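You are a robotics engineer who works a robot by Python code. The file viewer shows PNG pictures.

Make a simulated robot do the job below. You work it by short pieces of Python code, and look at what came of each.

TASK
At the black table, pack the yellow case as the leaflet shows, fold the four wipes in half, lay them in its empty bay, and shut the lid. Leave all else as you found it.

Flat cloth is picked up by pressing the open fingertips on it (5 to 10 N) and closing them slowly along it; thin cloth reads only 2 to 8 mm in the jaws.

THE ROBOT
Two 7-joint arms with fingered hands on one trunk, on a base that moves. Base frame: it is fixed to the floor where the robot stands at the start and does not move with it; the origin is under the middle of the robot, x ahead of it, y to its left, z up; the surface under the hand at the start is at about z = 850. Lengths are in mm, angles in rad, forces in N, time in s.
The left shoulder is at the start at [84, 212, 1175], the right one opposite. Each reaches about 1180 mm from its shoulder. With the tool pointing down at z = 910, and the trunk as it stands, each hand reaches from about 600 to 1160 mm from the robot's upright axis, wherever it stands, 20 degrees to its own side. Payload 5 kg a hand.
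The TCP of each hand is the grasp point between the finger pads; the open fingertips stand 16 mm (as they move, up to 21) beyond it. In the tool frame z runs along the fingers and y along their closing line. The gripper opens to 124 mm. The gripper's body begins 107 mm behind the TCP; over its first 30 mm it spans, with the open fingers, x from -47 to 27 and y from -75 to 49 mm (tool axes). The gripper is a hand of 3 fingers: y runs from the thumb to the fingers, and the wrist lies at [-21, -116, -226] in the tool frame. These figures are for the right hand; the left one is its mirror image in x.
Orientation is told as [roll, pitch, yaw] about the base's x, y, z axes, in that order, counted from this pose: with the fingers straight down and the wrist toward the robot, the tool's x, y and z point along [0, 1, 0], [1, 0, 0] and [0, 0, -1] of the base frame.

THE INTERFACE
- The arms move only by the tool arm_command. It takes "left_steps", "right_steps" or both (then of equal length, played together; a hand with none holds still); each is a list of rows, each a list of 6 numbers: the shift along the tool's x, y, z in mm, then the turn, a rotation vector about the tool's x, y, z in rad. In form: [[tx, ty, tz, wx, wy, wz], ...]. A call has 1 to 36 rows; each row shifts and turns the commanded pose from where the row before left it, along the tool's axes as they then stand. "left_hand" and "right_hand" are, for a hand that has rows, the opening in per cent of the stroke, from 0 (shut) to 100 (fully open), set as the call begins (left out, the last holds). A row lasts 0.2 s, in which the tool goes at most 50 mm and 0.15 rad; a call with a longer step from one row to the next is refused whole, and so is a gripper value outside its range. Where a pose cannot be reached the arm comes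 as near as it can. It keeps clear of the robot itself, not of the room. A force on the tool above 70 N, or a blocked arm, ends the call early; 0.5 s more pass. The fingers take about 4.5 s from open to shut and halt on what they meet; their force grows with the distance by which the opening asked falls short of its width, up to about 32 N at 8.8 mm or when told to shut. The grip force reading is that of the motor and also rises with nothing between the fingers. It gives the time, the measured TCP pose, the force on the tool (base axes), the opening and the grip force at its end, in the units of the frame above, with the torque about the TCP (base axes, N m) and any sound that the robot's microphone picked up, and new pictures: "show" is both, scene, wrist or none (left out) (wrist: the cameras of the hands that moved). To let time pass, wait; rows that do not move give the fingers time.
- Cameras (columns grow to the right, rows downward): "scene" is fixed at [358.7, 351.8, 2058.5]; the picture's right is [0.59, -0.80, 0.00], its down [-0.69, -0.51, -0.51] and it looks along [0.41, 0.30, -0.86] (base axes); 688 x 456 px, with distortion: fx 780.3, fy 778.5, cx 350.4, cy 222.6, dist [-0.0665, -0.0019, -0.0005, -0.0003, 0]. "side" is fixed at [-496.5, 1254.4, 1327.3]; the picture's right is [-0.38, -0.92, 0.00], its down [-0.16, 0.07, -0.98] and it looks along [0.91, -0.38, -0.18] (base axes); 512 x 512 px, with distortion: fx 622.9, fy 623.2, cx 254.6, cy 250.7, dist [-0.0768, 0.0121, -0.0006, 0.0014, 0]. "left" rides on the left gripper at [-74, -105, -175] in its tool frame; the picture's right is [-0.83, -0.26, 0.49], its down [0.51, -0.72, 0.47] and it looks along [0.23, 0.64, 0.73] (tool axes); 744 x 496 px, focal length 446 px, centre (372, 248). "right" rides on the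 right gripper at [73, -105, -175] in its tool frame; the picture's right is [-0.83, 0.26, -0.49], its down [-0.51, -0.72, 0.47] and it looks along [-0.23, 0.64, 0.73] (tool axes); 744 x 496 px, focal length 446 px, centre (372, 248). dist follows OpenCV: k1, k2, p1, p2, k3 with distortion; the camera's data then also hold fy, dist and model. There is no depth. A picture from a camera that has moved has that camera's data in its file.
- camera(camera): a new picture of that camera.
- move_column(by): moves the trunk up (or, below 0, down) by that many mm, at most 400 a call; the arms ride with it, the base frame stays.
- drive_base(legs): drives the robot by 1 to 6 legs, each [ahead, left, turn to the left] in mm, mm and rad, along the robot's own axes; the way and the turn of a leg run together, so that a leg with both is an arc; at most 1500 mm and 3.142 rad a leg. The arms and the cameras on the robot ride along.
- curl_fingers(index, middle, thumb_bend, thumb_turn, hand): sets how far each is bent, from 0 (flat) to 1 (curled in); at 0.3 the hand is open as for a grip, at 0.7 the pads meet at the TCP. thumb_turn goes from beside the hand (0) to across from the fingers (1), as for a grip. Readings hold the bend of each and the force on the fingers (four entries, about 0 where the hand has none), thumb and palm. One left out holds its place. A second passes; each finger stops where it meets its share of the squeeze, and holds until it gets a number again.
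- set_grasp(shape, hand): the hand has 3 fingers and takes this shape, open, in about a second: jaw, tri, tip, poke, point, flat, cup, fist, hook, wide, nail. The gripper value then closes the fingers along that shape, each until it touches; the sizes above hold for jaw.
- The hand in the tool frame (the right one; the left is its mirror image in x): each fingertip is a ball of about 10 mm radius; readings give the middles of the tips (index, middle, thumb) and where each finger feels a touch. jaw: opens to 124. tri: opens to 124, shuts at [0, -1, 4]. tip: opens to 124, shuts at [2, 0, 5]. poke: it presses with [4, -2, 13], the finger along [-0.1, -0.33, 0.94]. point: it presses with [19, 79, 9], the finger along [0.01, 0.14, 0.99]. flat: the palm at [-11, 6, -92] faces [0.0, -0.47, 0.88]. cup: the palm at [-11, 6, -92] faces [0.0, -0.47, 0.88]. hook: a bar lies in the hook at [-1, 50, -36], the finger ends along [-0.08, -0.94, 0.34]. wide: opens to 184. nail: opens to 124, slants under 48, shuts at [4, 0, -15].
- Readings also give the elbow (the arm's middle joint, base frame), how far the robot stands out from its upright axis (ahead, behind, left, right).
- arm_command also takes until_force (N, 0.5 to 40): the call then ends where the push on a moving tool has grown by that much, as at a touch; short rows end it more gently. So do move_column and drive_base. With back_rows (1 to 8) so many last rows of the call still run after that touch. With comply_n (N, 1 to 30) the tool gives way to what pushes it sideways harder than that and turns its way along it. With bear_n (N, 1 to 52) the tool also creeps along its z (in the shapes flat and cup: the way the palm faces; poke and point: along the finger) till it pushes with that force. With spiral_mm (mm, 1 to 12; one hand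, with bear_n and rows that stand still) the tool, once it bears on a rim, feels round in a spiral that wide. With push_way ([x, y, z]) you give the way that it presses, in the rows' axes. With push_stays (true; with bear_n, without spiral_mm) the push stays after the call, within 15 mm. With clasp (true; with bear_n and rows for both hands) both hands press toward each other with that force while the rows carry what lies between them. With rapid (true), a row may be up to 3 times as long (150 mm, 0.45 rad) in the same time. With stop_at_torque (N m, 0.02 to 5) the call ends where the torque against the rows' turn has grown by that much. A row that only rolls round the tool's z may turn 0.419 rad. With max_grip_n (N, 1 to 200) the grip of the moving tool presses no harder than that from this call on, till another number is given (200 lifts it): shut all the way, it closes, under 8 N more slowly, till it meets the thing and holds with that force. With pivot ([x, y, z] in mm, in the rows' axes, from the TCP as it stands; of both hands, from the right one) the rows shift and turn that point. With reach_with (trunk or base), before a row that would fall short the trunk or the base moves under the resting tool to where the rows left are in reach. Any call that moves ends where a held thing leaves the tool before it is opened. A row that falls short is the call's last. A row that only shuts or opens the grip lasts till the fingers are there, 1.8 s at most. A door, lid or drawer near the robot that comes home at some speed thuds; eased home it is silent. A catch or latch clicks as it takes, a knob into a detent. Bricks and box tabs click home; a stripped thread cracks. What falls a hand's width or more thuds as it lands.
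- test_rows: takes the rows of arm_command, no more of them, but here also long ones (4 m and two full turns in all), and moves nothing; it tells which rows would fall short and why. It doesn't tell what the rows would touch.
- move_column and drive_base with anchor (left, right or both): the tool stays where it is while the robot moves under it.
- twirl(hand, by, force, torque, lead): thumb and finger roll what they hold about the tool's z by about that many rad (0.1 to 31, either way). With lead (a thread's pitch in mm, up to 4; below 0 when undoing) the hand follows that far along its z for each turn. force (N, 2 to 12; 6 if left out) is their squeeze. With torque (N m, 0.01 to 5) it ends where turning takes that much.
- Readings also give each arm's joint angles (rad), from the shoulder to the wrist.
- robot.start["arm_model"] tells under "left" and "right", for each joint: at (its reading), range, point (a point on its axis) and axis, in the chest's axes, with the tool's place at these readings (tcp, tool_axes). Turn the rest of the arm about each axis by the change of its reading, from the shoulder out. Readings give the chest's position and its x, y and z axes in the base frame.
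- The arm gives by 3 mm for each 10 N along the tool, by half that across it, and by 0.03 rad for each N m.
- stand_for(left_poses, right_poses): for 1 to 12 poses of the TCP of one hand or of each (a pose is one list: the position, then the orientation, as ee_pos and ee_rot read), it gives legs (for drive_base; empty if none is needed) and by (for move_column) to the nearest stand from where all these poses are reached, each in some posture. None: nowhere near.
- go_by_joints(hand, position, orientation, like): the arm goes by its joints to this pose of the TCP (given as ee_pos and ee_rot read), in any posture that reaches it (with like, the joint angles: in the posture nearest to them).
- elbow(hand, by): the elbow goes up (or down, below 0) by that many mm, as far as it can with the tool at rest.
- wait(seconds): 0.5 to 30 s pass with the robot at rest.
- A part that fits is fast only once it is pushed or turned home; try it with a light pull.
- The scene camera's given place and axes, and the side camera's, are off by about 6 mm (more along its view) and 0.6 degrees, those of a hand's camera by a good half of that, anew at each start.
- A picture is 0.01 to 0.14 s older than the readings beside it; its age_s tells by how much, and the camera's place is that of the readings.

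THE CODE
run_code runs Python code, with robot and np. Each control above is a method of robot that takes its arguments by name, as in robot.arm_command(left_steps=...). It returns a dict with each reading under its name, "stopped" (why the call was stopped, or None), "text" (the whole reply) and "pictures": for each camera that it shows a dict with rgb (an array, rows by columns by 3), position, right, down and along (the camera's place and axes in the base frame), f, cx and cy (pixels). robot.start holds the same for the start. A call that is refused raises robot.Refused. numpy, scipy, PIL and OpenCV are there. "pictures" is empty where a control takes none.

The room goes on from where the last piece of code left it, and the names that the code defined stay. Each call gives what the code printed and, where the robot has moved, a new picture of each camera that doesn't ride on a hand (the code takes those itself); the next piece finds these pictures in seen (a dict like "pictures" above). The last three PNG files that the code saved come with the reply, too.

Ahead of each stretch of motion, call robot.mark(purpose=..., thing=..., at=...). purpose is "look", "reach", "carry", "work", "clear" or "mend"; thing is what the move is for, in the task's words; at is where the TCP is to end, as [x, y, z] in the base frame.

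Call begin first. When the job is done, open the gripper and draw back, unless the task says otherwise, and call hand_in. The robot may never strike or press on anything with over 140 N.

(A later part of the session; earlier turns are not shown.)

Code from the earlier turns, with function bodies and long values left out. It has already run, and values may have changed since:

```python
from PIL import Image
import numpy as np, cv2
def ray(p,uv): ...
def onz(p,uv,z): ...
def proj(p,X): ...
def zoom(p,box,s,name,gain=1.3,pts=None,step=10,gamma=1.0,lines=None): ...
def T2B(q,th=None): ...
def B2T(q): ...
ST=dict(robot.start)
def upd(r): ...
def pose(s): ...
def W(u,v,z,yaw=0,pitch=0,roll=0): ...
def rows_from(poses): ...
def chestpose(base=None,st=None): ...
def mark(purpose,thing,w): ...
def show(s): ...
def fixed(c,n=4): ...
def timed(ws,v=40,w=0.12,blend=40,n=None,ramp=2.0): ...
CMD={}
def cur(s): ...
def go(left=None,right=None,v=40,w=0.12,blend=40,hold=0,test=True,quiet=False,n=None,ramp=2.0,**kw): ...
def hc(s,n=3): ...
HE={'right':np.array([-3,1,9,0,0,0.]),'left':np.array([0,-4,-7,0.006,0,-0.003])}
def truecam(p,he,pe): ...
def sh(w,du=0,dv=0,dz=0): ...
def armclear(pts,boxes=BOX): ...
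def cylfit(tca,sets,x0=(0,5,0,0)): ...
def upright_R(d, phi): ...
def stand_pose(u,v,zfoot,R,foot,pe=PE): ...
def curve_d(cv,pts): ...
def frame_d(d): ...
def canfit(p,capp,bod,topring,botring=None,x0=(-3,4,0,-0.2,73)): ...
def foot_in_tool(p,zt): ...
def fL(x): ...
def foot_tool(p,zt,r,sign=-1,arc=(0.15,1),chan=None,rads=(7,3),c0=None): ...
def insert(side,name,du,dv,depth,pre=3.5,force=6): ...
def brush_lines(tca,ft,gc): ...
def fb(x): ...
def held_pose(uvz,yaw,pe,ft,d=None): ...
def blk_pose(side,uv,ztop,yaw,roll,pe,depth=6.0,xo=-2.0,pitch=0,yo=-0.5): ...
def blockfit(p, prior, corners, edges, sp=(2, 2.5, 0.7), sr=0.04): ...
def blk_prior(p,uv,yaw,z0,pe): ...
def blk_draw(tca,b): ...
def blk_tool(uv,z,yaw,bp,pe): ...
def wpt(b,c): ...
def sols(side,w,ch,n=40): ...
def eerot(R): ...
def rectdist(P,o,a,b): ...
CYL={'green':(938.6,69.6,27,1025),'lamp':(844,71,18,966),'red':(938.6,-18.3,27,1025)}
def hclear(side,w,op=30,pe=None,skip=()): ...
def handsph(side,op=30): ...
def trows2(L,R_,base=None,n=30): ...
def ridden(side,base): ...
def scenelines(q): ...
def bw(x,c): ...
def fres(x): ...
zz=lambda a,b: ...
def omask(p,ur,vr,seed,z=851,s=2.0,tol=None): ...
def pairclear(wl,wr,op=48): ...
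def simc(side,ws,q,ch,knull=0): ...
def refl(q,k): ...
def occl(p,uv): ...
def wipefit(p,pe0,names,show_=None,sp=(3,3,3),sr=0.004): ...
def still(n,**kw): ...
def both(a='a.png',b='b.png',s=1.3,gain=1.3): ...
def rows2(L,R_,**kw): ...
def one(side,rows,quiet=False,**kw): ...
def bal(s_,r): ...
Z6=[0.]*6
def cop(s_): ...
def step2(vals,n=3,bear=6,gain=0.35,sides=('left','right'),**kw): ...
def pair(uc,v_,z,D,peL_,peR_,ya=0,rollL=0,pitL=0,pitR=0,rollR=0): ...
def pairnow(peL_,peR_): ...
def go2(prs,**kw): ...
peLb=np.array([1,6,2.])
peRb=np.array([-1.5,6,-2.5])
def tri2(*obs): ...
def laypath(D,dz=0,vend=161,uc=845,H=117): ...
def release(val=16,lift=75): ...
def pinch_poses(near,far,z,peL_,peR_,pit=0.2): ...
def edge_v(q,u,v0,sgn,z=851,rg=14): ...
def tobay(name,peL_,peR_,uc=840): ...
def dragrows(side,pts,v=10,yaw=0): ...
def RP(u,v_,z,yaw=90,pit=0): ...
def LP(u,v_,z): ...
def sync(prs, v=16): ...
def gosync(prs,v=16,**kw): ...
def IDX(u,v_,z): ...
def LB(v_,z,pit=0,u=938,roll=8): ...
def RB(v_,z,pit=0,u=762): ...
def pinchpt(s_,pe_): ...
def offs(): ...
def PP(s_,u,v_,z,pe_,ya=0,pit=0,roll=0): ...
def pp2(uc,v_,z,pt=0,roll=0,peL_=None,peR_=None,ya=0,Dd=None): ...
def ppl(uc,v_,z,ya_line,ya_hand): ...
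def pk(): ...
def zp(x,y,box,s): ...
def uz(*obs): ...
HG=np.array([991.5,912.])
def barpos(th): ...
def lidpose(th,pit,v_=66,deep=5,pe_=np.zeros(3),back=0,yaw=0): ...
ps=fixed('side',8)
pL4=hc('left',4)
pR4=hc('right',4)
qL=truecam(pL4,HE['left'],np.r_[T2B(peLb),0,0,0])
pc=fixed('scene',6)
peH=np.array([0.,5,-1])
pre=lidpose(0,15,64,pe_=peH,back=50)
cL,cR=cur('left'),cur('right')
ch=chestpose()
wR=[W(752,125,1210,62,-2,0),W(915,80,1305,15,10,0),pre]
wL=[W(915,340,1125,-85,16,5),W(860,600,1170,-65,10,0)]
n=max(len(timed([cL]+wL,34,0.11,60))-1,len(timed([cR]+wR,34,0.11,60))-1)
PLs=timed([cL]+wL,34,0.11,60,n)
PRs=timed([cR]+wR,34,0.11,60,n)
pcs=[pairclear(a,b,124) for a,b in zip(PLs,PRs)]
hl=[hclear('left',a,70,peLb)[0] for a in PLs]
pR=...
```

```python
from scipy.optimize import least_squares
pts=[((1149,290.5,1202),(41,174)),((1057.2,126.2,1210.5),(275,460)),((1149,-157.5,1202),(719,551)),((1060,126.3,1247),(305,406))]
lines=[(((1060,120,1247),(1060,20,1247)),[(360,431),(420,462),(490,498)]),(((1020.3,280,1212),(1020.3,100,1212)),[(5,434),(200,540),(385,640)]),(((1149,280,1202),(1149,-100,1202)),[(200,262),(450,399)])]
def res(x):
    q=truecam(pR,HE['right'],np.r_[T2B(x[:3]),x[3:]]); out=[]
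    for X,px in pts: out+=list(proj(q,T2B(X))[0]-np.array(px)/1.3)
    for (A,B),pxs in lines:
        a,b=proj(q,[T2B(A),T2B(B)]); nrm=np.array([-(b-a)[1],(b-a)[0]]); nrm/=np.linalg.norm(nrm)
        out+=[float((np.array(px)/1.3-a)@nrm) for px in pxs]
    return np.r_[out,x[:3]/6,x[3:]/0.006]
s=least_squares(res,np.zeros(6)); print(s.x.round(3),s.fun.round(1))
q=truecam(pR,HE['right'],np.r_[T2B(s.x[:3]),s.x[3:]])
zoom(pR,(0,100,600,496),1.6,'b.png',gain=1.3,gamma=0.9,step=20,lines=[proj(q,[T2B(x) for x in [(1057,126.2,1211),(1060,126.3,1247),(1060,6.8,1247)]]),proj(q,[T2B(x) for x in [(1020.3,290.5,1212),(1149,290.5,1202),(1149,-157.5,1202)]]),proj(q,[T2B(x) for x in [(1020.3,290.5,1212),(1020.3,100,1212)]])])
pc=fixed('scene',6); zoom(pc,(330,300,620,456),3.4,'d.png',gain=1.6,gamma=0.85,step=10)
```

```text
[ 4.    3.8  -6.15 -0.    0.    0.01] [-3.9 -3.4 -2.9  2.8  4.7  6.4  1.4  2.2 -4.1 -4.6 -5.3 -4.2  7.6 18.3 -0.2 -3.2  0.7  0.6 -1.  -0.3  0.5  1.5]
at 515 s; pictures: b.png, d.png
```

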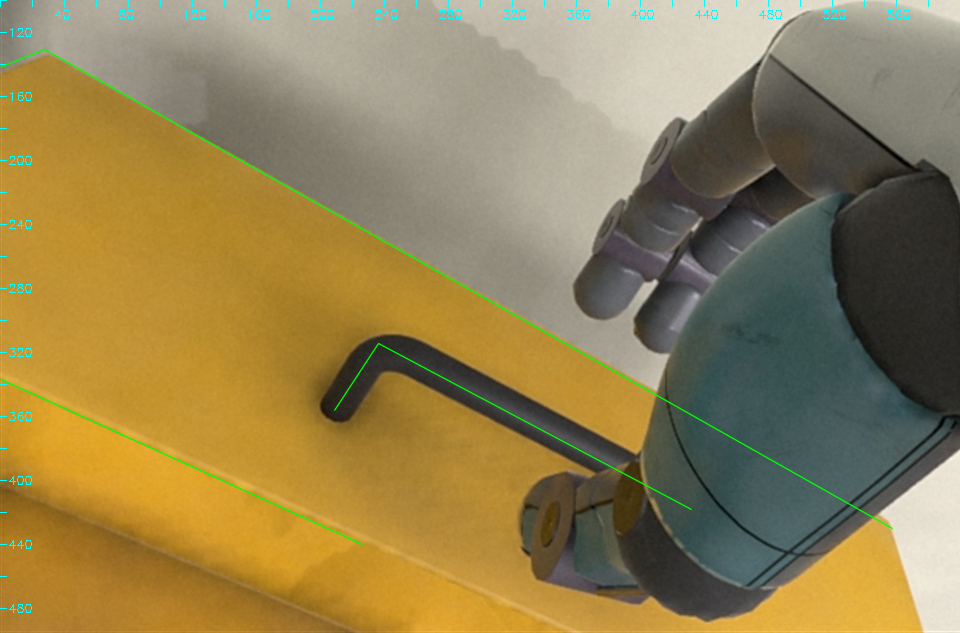

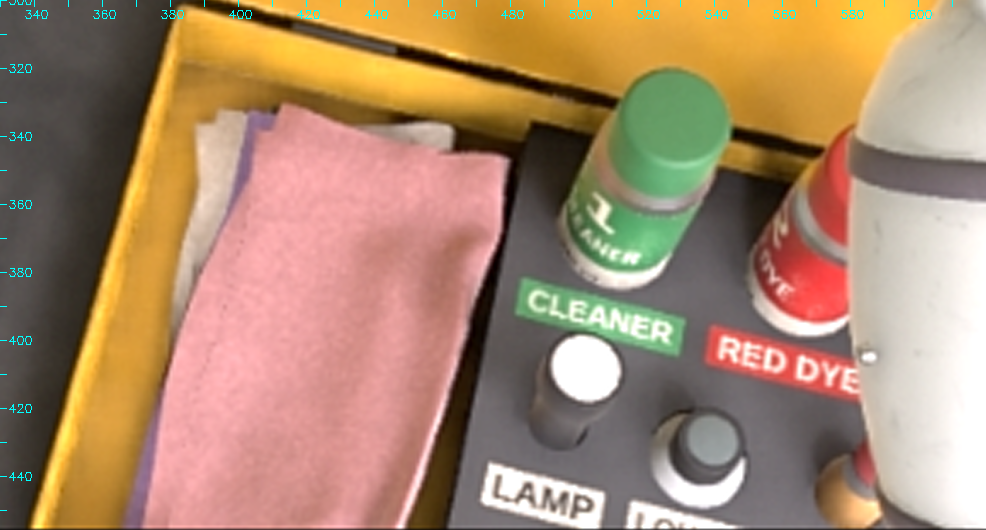

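```python
lines=[(((1060,120,1247),(1060,20,1247)),[(360,431),(420,462),(490,498)]),(((1149,280,1202),(1149,-100,1202)),[(200,262),(450,399)])]
s=least_squares(res,np.zeros(6)); print(s.x.round(3),s.fun.round(1))
q=truecam(pR,HE['right'],np.r_[T2B(s.x[:3]),s.x[3:]])
zoom(pR,(0,270,420,496),2.4,'b.png',gain=1.4,gamma=0.9,step=20,lines=[proj(q,[T2B(x) for x in [(1057,126.2,1211),(1060,126.3,1247),(1060,6.8,1247)]]),proj(q,[T2B(x) for x in [(1020.3,290.5,1212),(1020.3,0,1212)]])])
peH=s.x[:3]; t,R=pose('right'); print('bar in tool',R.T@(T2B(np.array([1060,66,1247])-peH)-t))
```

```text
[-1.99  3.46 -2.29  0.    0.01  0.  ] [-0.3 -0.  -0.9 -1.2  0.3 -0.6  2.2 -1.  -0.5 -0.6 -0.8 -0.2 -1.3 -0.3  0.6 -0.4  0.6  0.9  0.3]
bar in tool [ 0.06  2.64 44.56]
at 515 s; pictures: b.png
```

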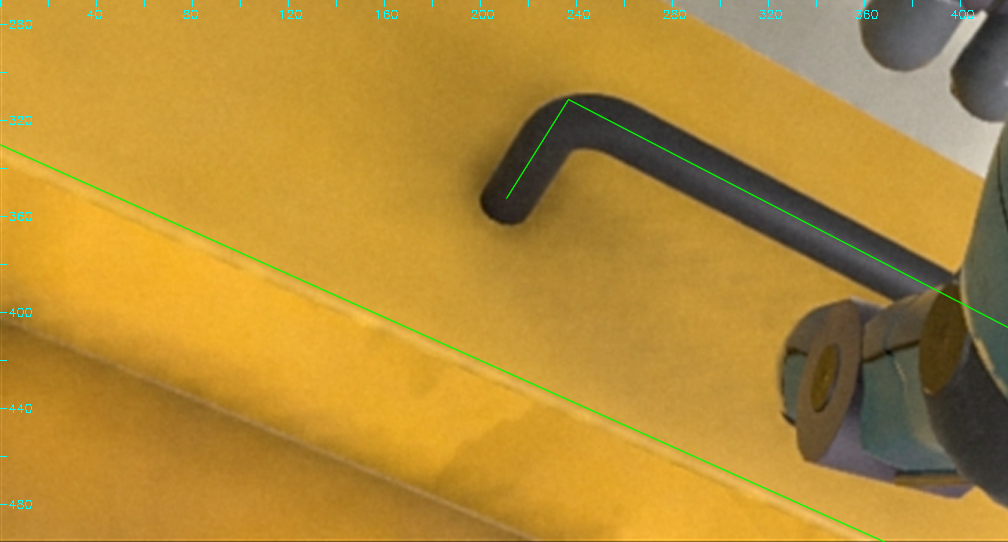

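```python
g=lidpose(0,15,64,deep=5,pe_=peH)
mark('reach','lid',g)
r=go(right=[g],v=14,right_hand=28,max_grip_n=20)
r=upd(robot.arm_command(right_steps=[Z6]*7,right_hand=0,max_grip_n=20)); bal('right',r); print(r['stopped'])
pR=hc('right',3); zoom(pR,(150,150,650,496),2,'b.png',gain=1.3,gamma=0.9,step=20)
```

```text
> right joints allow a turn about the tool's z of: [2.269, -1.396]
right T [1063.5   64.5 1243.9] yaw/pitch/roll [ 0.  14.9  0.1] F [ 0.2  0.1 -0.5] open 35.5 grip 0.0 q [ 1.66  0.51 -0.91  1.34  0.91 -1.18  0.35] elb [ 506.  -65. 1246.]
r t 520.0 [1063.4   65.1 1241.5] pit 14.8 Ft [ 1.3 -2.5  0.2] cop x nan y nan op 0.7 g 20.6 tips [[7.5, 7.9, 3.8], [-16.2, 7.2, 4.3], [0.8, -8.7, 2.9]] ff [10.6, 4.7, 17.9] tch [[8.3, 4.8, -4.1], [-16.1, 4.1, -3.6], [0.3, -4.8, -4.7]]
None
at 520 s; pictures: scene, side, b.png
```

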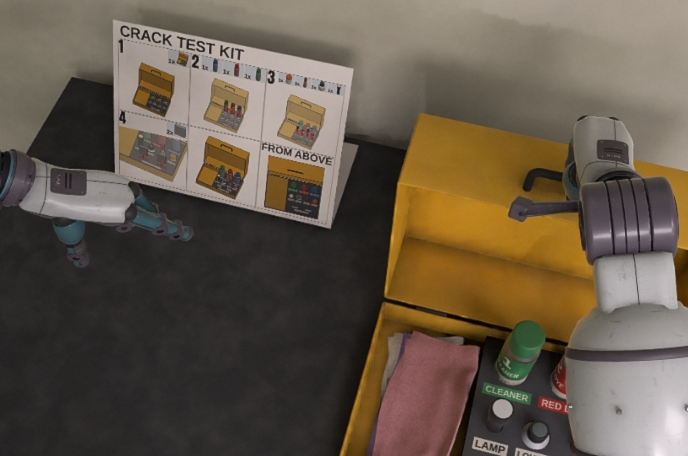

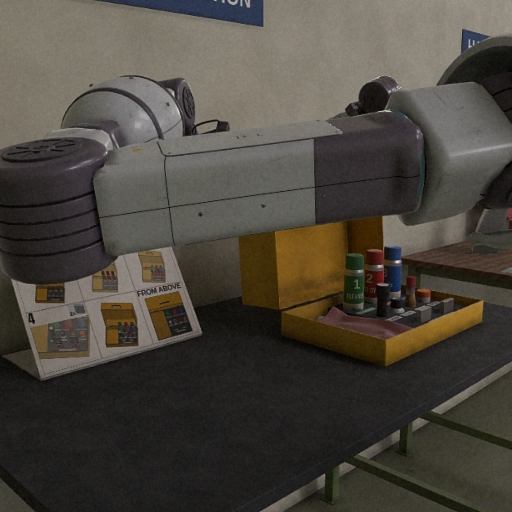

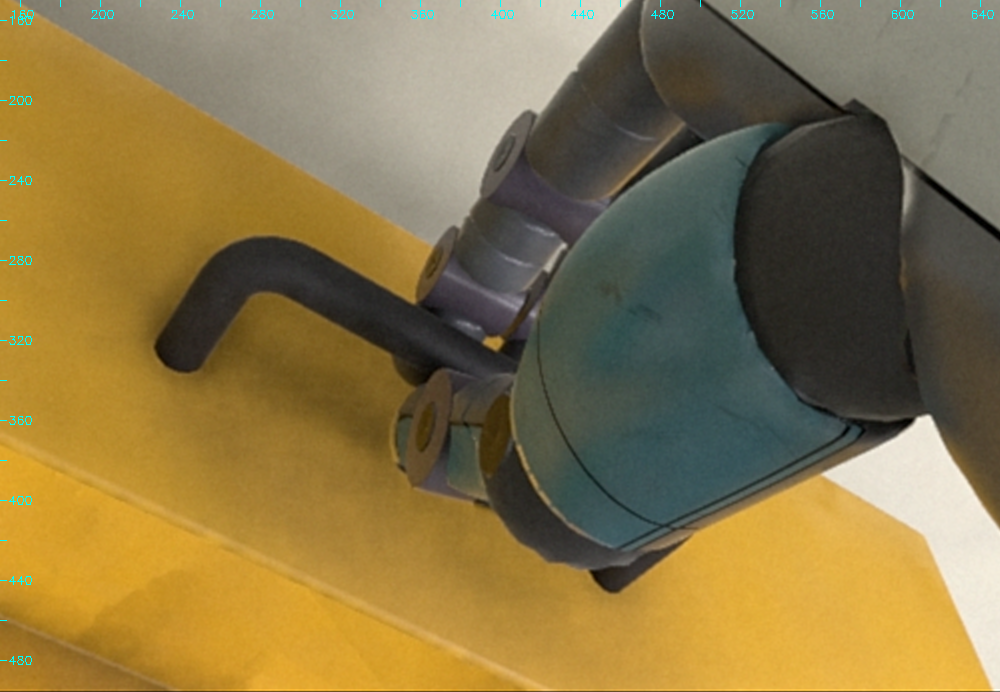

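```python
def arc(t0,t1,n,pe_,ease0=True,ease1=True,deep=6.5):
    k=np.arange(n)+0.5; sp=np.ones(n)
    if ease0: sp=np.minimum(sp,(k+0.25)/2.75)
    if ease1: sp=np.minimum(sp,(n-k+0.25)/2.75)
    ts=np.r_[t0,t0+np.cumsum(sp)/sp.sum()*(t1-t0)]
    return [lidpose(t,15+45*t/95,64,deep,pe_) for t in ts]
A1=arc(0,60,18,peH)
rows=rows_from([cur('right')]+A1[1:]); print(np.abs(np.array(rows)).max(0).round(2))
print(robot.test_rows(right_steps=rows)['text'])
mark('work','lid',lidpose(95,60,64,6.5,peH))
r=upd(robot.arm_command(right_steps=rows)); print(r['stopped'],r.get('heard')); CMD['right']=A1[-1]
bal('right',r); show('right')
def rad(th):
    e=barpos(th)-HG; e/=np.linalg.norm(e); F=B2T(np.array(ST['right_ft_force'])); return 'radial %.1f closing %.1f lateral %.1f'%(F[0]*e[0]+F[2]*e[1],-F[0]*e[1]+F[2]*e[0],F[1])
print(rad(60))
pR=hc('right',3); zoom(pR,(0,0,744,496),1.3,'b.png',gain=1.3,gamma=0.9,step=20)
```

```text
[ 0.57 22.43  8.79  0.03  0.    0.  ]
every row is in reach
right fingertips at the last pose, as now bent (base frame): [[673.0, 341.0, 1141.0], [681.0, 320.0, 1140.0], [663.0, 330.0, 1129.0]]
None None
r t 524.1 [ 746.8   64.5 1135.9] pit 43.4 Ft [ 2.9  0.4 17.7] cop x nan y nan op 0.0 g 20.4 tips [[7.5, 7.9, 3.8], [-15.6, 6.7, 3.8], [1.3, -8.7, 2.9]] ff [10.7, 4.6, 18.2] tch [[7.5, 3.9, -4.4], [-16.2, 4.4, -4.3], [1.3, -3.9, -6.2]]
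right T [ 746.8   64.5 1135.9] yaw/pitch/roll [ 0.1 43.4  0. ] F [ 12.4   2.9 -12.6] open 0.0 grip 20.4 q [ 0.74  1.21 -0.56  2.36  0.14 -0.7   1.12] elb [ 130. -186. 1166.]
radial -17.7 closing 1.2 lateral 2.9
at 524 s; pictures: scene, side, b.png
```

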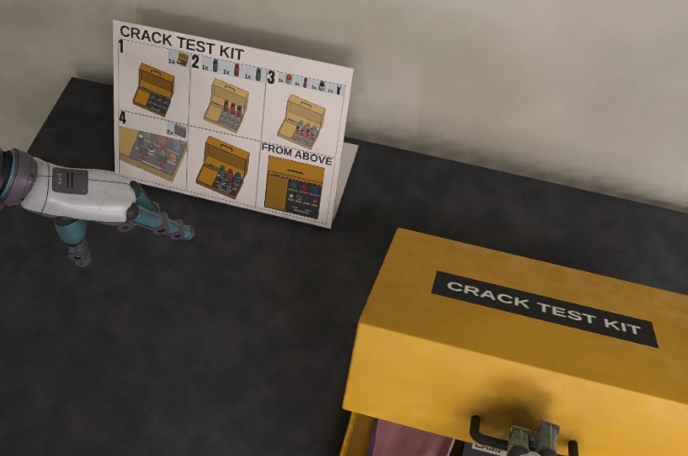

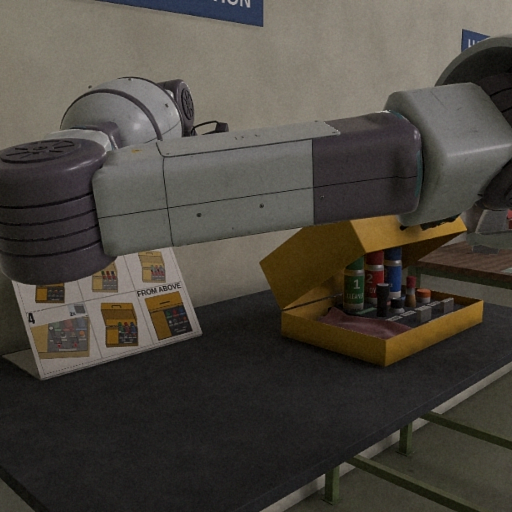

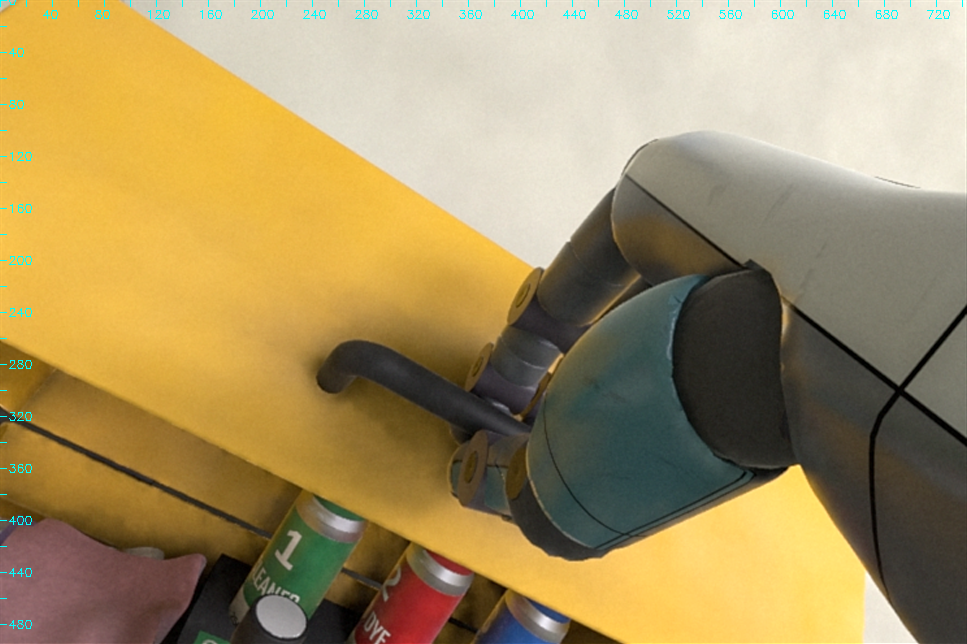

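```python
print(B2T(A1[-1][0]).round(1))
zoom(pR,(0,250,460,496),2.2,'b.png',gain=1.7,gamma=0.8,step=20)
ps=fixed('side',6); zoom(ps,(250,205,495,370),4,'c.png',gain=2.0,gamma=0.8,step=10)
for X in [(690,291.5,911),(690,291.5,850),(987.5,291.5,911),(690,-157.5,911)]: print(X,((proj(ps,T2B(X))[0]-[250,205])*4).round())
q=truecam(pR,HE['right'],np.r_[T2B(peH),0,0,0])
for X in [(983,117,888),(989.5,280,915),(989.5,100,915),(938.6,69.6,888),(959,127,898)]: print(X,((proj(q,T2B(X))[0]-[0,250])*2.2).round())
print(CYL)
```

```text
[ 742.1   64.5 1136.4]
(690, 291.5, 911) [543. 538.]
(690, 291.5, 850) [538. 649.]
(987.5, 291.5, 911) [124. 427.]
(690, -157.5, 911) [933. 377.]
(983, 117, 888) [372. 383.]
(989.5, 280, 915) [ 47. 162.]
(989.5, 100, 915) [439. 344.]
(938.6, 69.6, 888) [445. 491.]
(959, 127, 898) [345. 388.]
{'green': (938.6, 69.6, 27, 1025), 'lamp': (844, 71, 18, 966), 'red': (938.6, -18.3, 27, 1025)}
at 524 s; pictures: b.png, c.png
```

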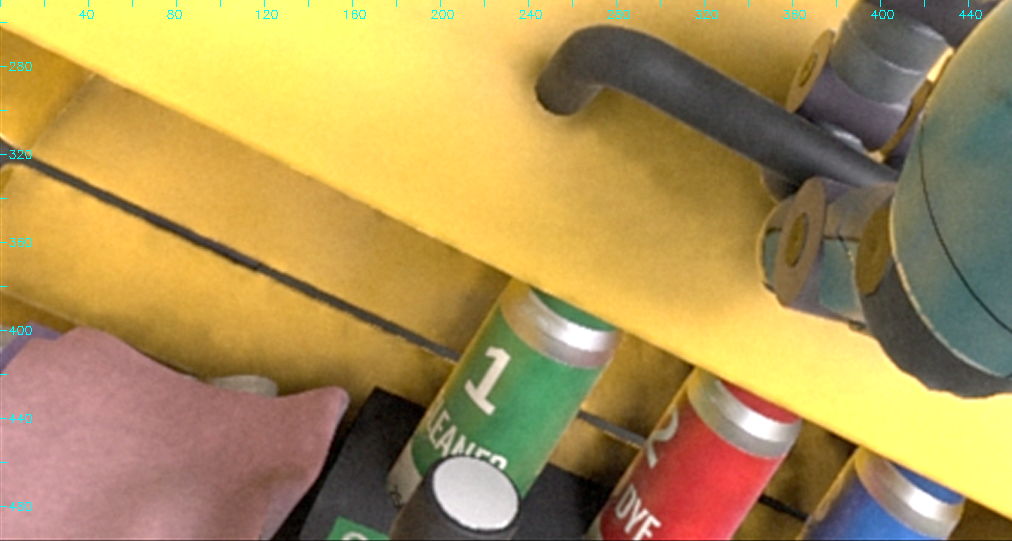

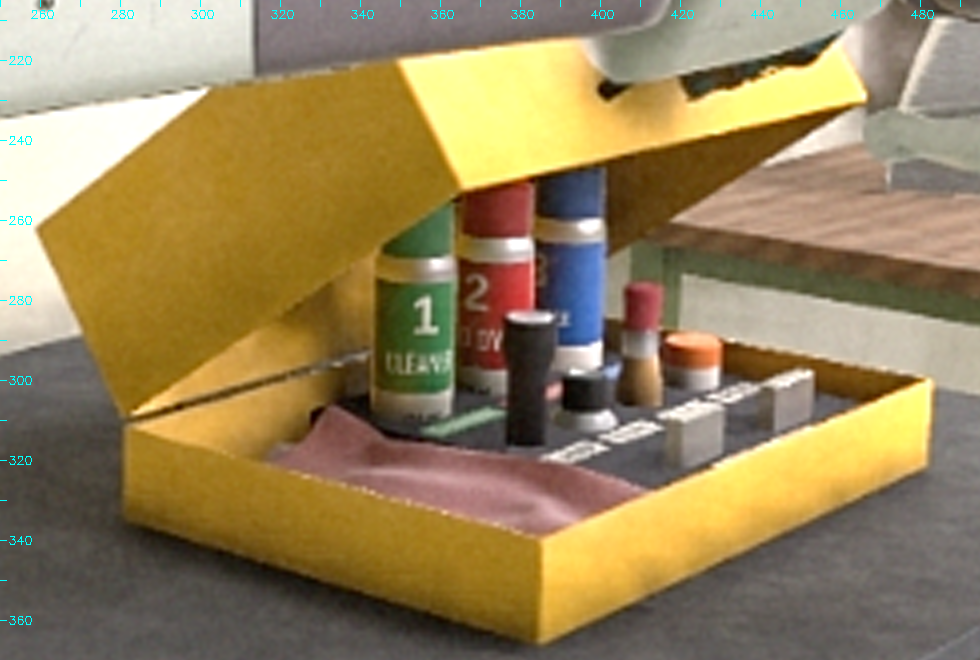

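```python
def lp2(t,dr=5.5,back=0):
    w=lidpose(t,15+45*t/95,64,6.5,peH,back=back); e=barpos(t)-HG; e/=np.linalg.norm(e); return (w[0]-T2B([e[0]*dr,0,e[1]*dr]),w[1])
def tsq(t0,t1,n):
    k=np.arange(n)+0.5; sp=np.minimum(1,np.minimum((k+0.25)/2.25,(n-k+0.25)/3.25)); return t0+np.cumsum(sp)/sp.sum()*(t1-t0)
A2=[lp2(t,5.5+(t-60)/35) for t in tsq(60,90,12)]
rows=rows_from([cur('right')]+A2); print(np.abs(np.array(rows)).max(0).round(2))
t_=robot.test_rows(right_steps=rows)['text']; print(t_)
if 'fall short' not in t_:
    r=upd(robot.arm_command(right_steps=rows)); print(r['stopped'],r.get('heard')); CMD['right']=A2[-1]
    bal('right',r); show('right'); print(rad(90),B2T(A2[-1][0]).round(1))
pR=hc('right',3); zoom(pR,(0,0,744,496),1.3,'b.png',gain=1.3,gamma=0.9,step=20)
ps=fixed('side',6); zoom(ps,(250,205,495,370),4,'c.png',gain=2.0,gamma=0.8,step=10)
```

```text
[ 0.06 17.73  5.7   0.03  0.    0.  ]
every row is in reach
right fingertips at the last pose, as now bent (base frame): [[601.0, 313.0, 985.0], [609.0, 291.0, 983.0], [594.0, 304.0, 971.0]]
None None
r t 527.2 [670.6  64.6 981.8] pit 57.9 Ft [ 1.5  2.1 13.1] cop x nan y nan op 0.0 g 19.6 tips [[7.5, 7.9, 3.8], [-15.7, 4.8, 3.4], [0.9, -6.6, 2.5]] ff [11.3, 4.0, 15.7] tch [[7.2, 5.1, -3.4], [-16.2, 4.9, -6.4], [2.3, -1.5, -5.0]]
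right T [670.6  64.6 981.8] yaw/pitch/roll [-0.1 57.9 -0.1] F [12.2  1.4 -5.2] open 0.0 grip 19.6 q [-0.05  0.77 -0.09  2.25 -0.86 -0.2   1.51] elb [-21. -21. 989.]
radial -13.0 closing 2.7 lateral 1.4 [670.2  64.5 978. ]
at 527 s; pictures: scene, side, b.png, c.png
```

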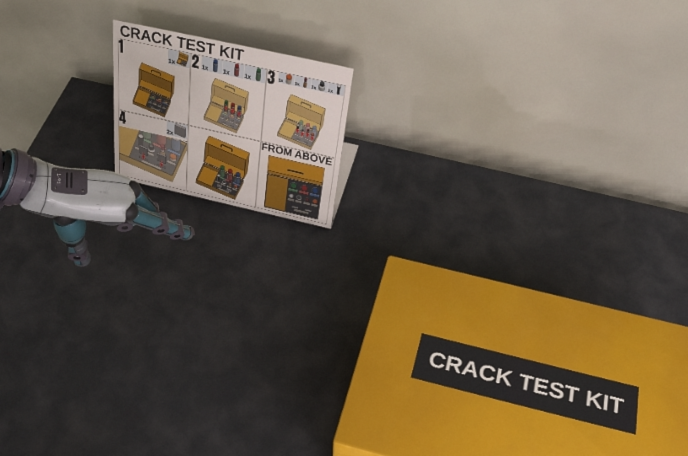

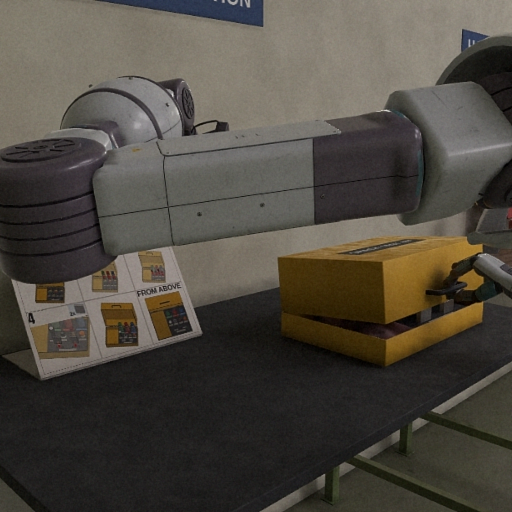

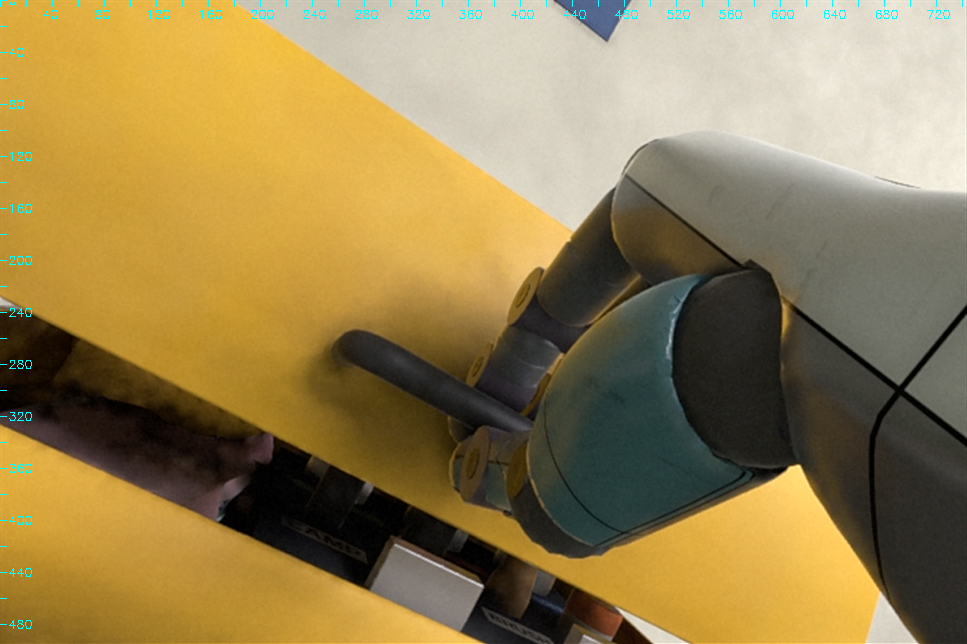

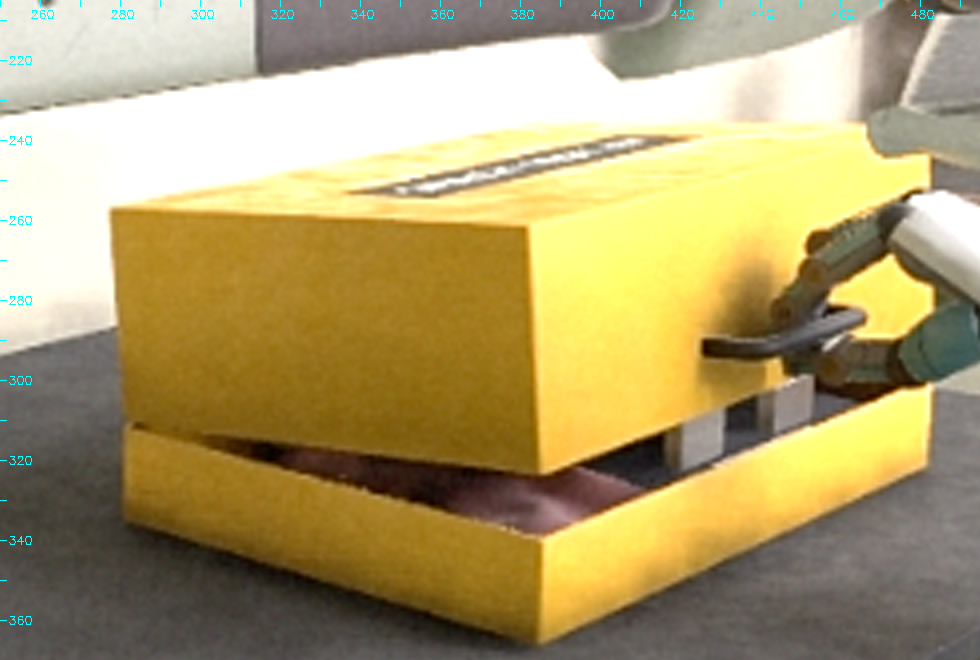

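```python
A3=[lp2(t,6.4+min(1.8,(t-90)*0.45)) for t in np.arange(90.7,99,0.7)]
rows=rows_from([cur('right')]+A3); print(len(rows),np.abs(np.array(rows)).max(0).round(2))
t_=robot.test_rows(right_steps=rows)['text']; print(t_)
if 'fall short' not in t_:
    r=upd(robot.arm_command(right_steps=rows,until_force=7)); print(r['stopped'],r.get('heard')); CMD.clear()
    bal('right',r); show('right'); print(rad(96))
pR=hc('right',3); zoom(pR,(0,0,744,496),1.3,'b.png',gain=1.3,gamma=0.9,step=20)
ps=fixed('side',6); zoom(ps,(250,205,495,370),4,'c.png',gain=2.0,gamma=0.8,step=10)
```

```text
12 [0.06 7.08 3.43 0.01 0.   0.  ]
every row is in reach
right fingertips at the last pose, as now bent (base frame): [[597.0, 311.0, 933.0], [603.0, 289.0, 931.0], [591.0, 302.0, 921.0]]
stopped in row 11 (right hand): the force on the tool changed by as much as was asked; the commanded pose now lies on the row's line, as far along as the tool got None
r t 530.1 [666.   64.7 948. ] pit 61.0 Ft [1.  0.4 7.7] cop x nan y nan op 0.0 g 20.0 tips [[6.6, 9.4, 3.9], [-15.8, 3.6, 2.7], [0.5, -5.4, 1.9]] ff [0.3, 4.2, 0.1] tch [None, [-14.0, 5.2, -4.0], None]
right T [666.   64.7 948. ] yaw/pitch/roll [ 0.2 61.  -0. ] F [ 6.9  1.1 -3.4] open 0.0 grip 20.0 q [-0.08  0.51  0.03  2.17 -1.08  0.06  1.57] elb [-28.  82. 926.]
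radial -7.2 closing 2.7 lateral 1.1
at 530 s; pictures: scene, side, b.png, c.png
```

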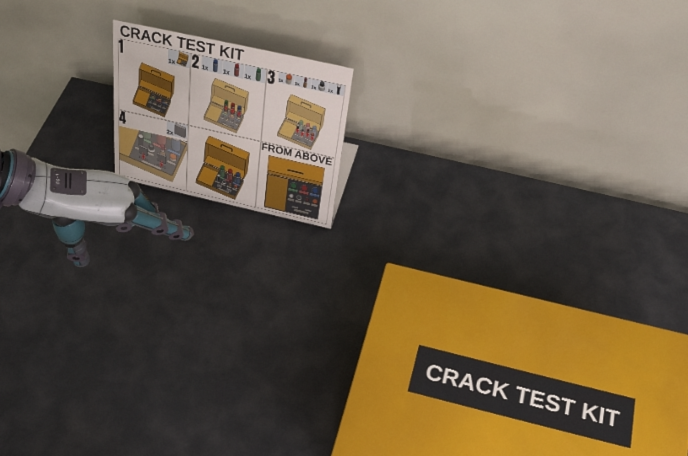

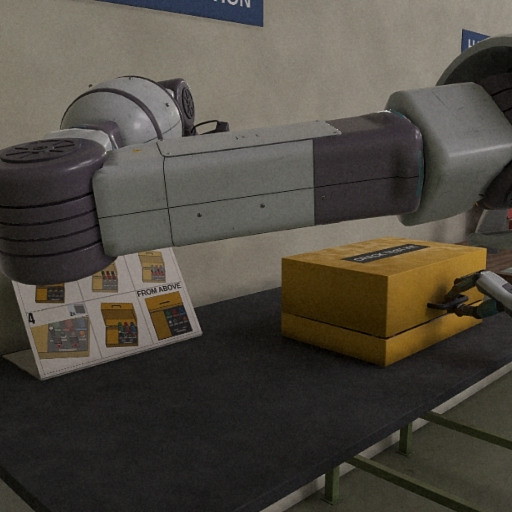

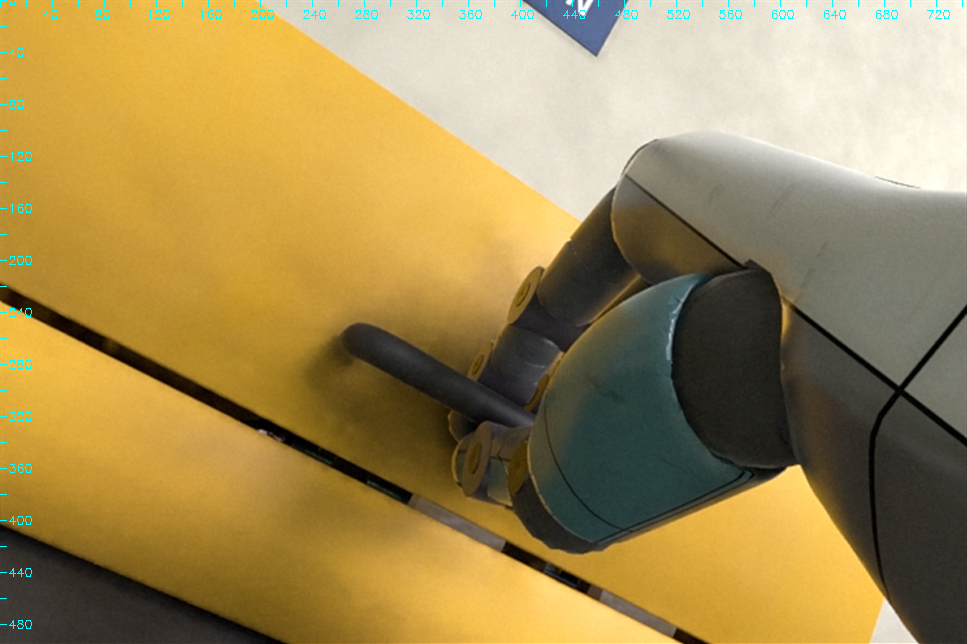

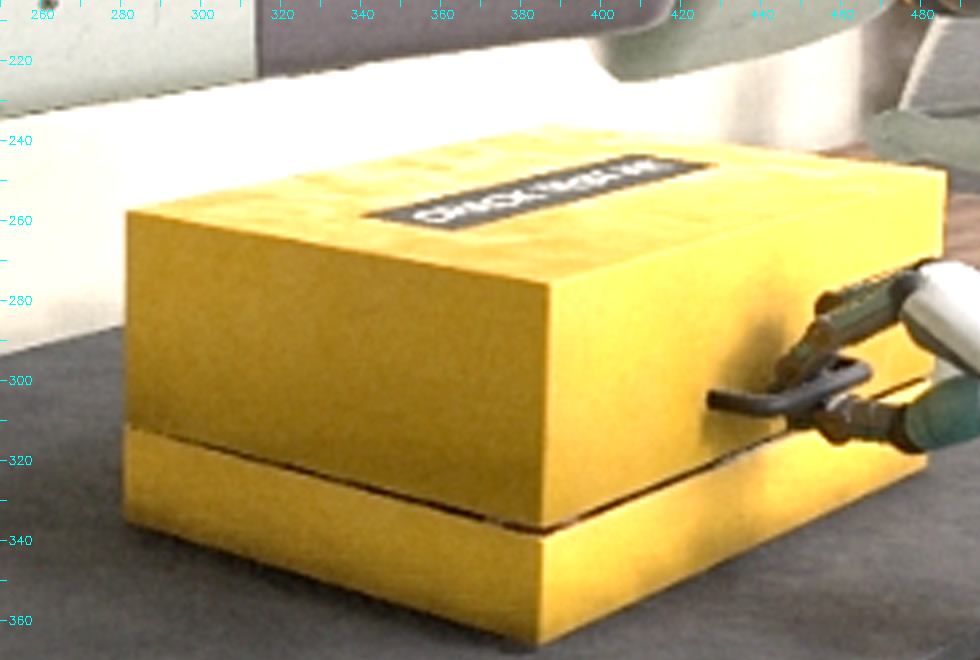

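```python
c=pose('right')
A4=[c]+[sh(c,-0.1*k,0,-1.3*k) for k in range(1,6)]
r=upd(robot.arm_command(right_steps=rows_from(A4)+[Z6]*2)); print(r['stopped'],r.get('heard')); CMD.clear()
bal('right',r); show('right'); print(rad(96))
pR=hc('right',3); zoom(pR,(0,0,744,496),1.3,'b.png',gain=1.3,gamma=0.9,step=20)
ps=fixed('side',6); zoom(ps,(250,205,495,370),4,'c.png',gain=2.0,gamma=0.8,step=10)
```

```text
None None
r t 531.6 [665.1  64.6 943.6] pit 61.0 Ft [1.3 6.3 8.2] cop x nan y nan op 0.0 g 20.2 tips [[6.6, 9.4, 3.9], [-16.5, 5.1, 3.2], [0.4, -3.7, 1.8]] ff [14.9, 4.5, 0.1] tch [[6.0, 6.9, -2.8], [-13.9, 5.7, -4.3], None]
right T [665.1  64.6 943.6] yaw/pitch/roll [ 0.2 61.  -0.1] F [10.2  1.4  1.5] open 0.0 grip 20.2 q [-0.09  0.49  0.04  2.16 -1.08  0.08  1.56] elb [-29.  91. 922.]
radial -10.0 closing -2.5 lateral 1.4
at 532 s; pictures: scene, side, b.png, c.png
```

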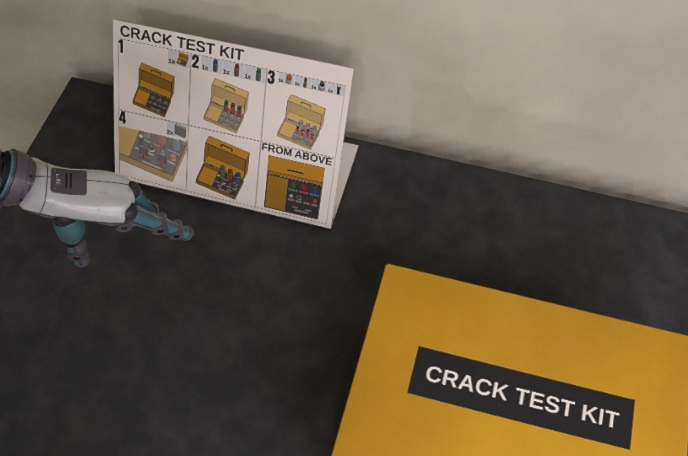

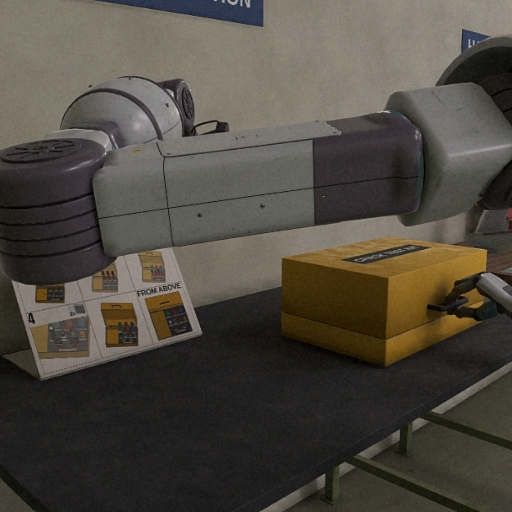

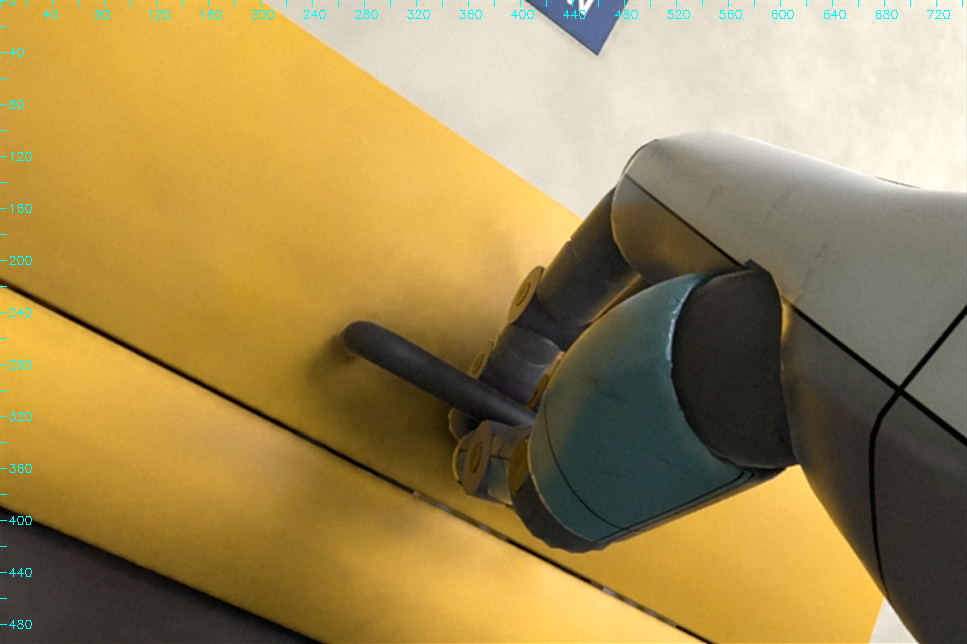

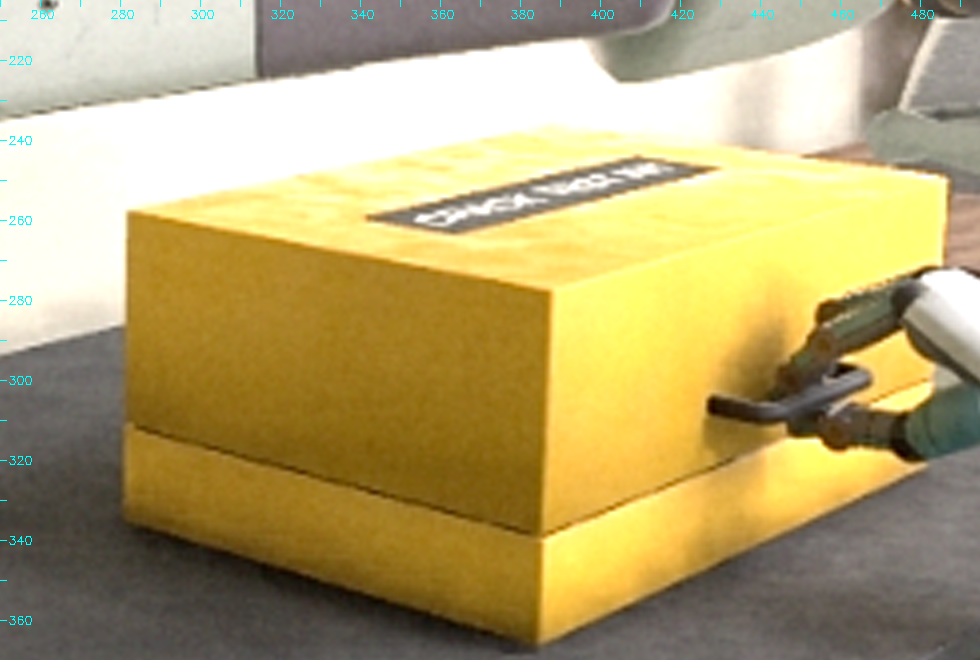

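```python
c=pose('right'); zt=c[1][:,2]
w1=(c[0]-zt*45,c[1]); w2=W(590,50,1060,0,52,0)
P=[c]*5+timed([c,w1,w2],20,0.1,30)[1:]
rows=rows_from(P); t_=robot.test_rows(right_steps=rows)['text']; print(len(rows),t_)
simc('right',[c,w1,w2],np.array(ST['right_joint angles']),chestpose(),0.1)
if 'fall short' not in t_:
    mark('clear','lid',w2)
    r=upd(robot.arm_command(right_steps=rows,right_hand=100)); print(r['stopped'],r.get('heard')); CMD.clear()
    bal('right',r); show('right')
pR=hc('right',3); zoom(pR,(0,0,744,496),1.3,'b.png',gain=1.3,gamma=0.9,step=20)
ps=fixed('side',6); zoom(ps,(250,205,512,380),3.8,'c.png',gain=2.0,gamma=0.8,step=10)
```

```text
14 every row is in reach
right fingertips at the last pose, as now bent (base frame): [[534.0, 271.0, 1060.0], [539.0, 249.0, 1058.0], [528.0, 261.0, 1051.0]]
   [626.  65. 965.] [-0.19  0.52  0.11  2.25 -1.04  0.08  1.56] err 0 elb [-67.  91. 944.] (140, 'fore', 'table')
   [ 590.   50. 1060.] [-0.46  1.11  0.27  2.49 -0.74 -0.39  1.69] err 0 elb [ -77. -109. 1155.] (258, 'fore', 'table')
None thud
r t 538.5 [ 587.8   49.9 1055.3] pit 52.0 Ft [0.2 0.1 0.6] cop x nan y nan op 118.8 g 0.0 tips [[7.6, 71.3, 4.5], [-14.6, 71.1, 5.6], [0.3, -72.3, 1.8]] ff [0.1, 0.1, 0.0] tch None
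right T [ 587.8   49.9 1055.3] yaw/pitch/roll [-0.4 52.  -0.1] F [ 0.5  0.2 -0.3] open 118.8 grip 0.0 q [-0.45  1.09  0.25  2.49 -0.73 -0.38  1.66] elb [ -81. -105. 1147.]
at 539 s; pictures: scene, side, b.png, c.png
```

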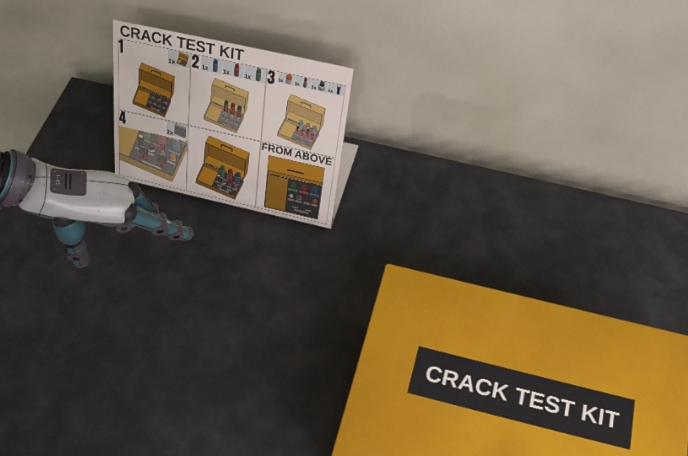

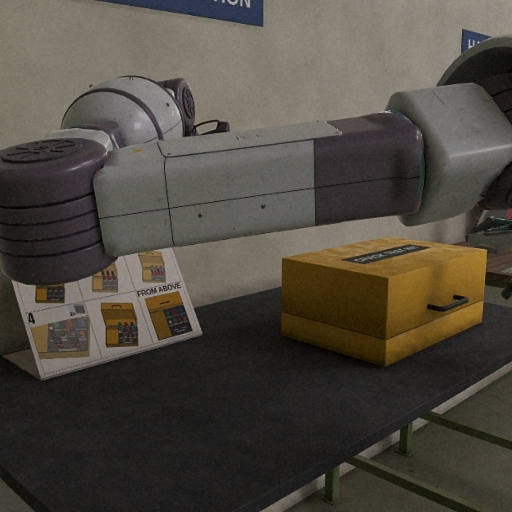

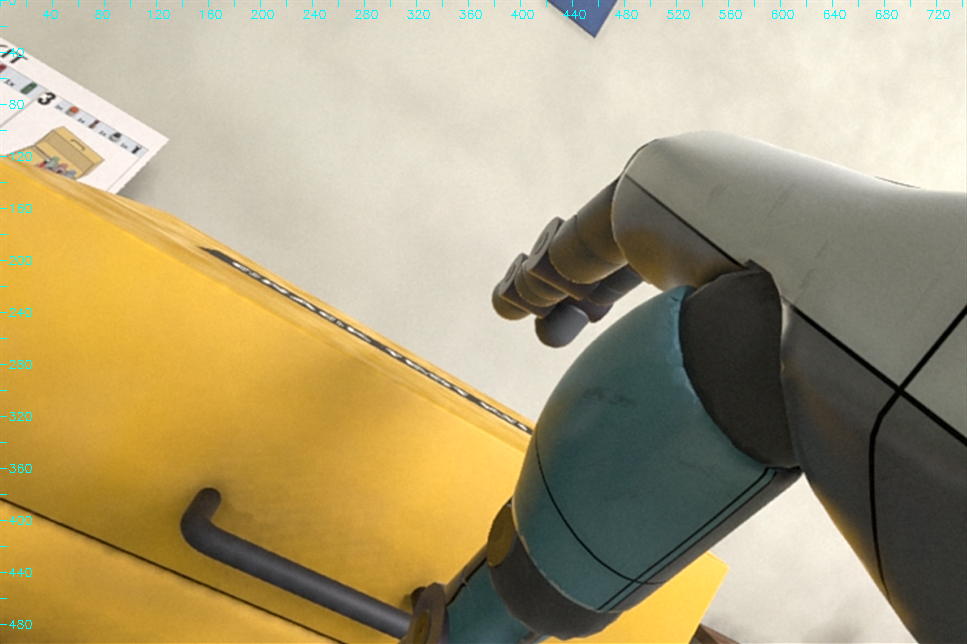

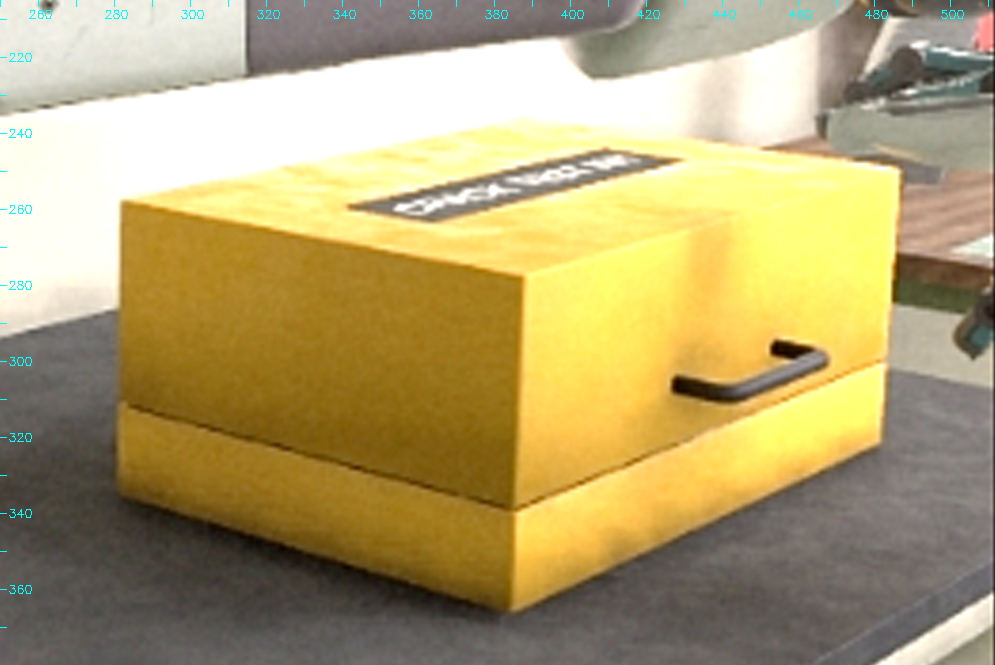

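```python
print(r['text'][:700])
print([l for l in r['text'].split('\n') if 'heard' in l or 'thud' in l])
pc=fixed('scene',6); ps=fixed('side',6)
def ov(p,Xs): return [proj(p,T2B(X))[0] for X in Xs]
box=[(690,291.5,850),(690,291.5,911),(987.5,291.5,850),(987.5,291.5,911),(690,-157.5,850),(690,-157.5,911),(690,291.5,1040),(987.5,291.5,1040),(690,-157.5,1040)]
zoom(ps,(250,205,512,380),3.8,'c.png',gain=1.9,gamma=0.8,step=10,pts=ov(ps,box))
s0=robot.start['pictures']
a=np.hstack([s0['scene']['rgb'],pc['rgb']]).astype(np.uint8); Image.fromarray(np.clip(a*1.25,0,255).astype(np.uint8)).save('a.png')
b=np.hstack([s0['side']['rgb'],ps['rgb']]).astype(np.uint8); Image.fromarray(np.clip((b/255)**0.8*255*1.4,0,255).astype(np.uint8)).save('b.png')
```

```text
time_s: 538.5
left_ee_pos: [580.2, 873.4, 1170.8]
left_ee_rot: [0.002, -0.176, -0.758]
left_ft_force: [0.3, -0.3, 0.2]
left_wrist_torque: [0.07, 0.06, -0.01]
left_opening: 118.0
left_gripper_force: 0.0
left_shape: tip
left_bend: [0.3, 0.93, 0.34, 0.98]
left_finger forces: [0.0, 0.0, 0.1, 0.0, 0.0, 0.0]
left_fingertips: [[0.3, 71.2, 3.2], [12.7, -4.0, -57.5], [0.2, -71.7, 3.1]]
left_joint angles: [1.098, 1.372, -0.581, 2.096, 1.696, -1.012, -0.194]
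left_elbow: [106.9, 1202.2, 1263.1]
right_ee_pos: [528.6, 261.8, 1055.3]
right_ee_rot: [-0.003, -0.907, 0.37]
right_ft_force: [0.4, 0.4, -0.3]
right_wrist_torque: [0.0, -0.03, -0.05]
right_opening: 118.8
right_gripper_force: 0.0
right_shape: jaw
ri
['heard: thud']
at 539 s; pictures: c.png, a.png, b.png
```

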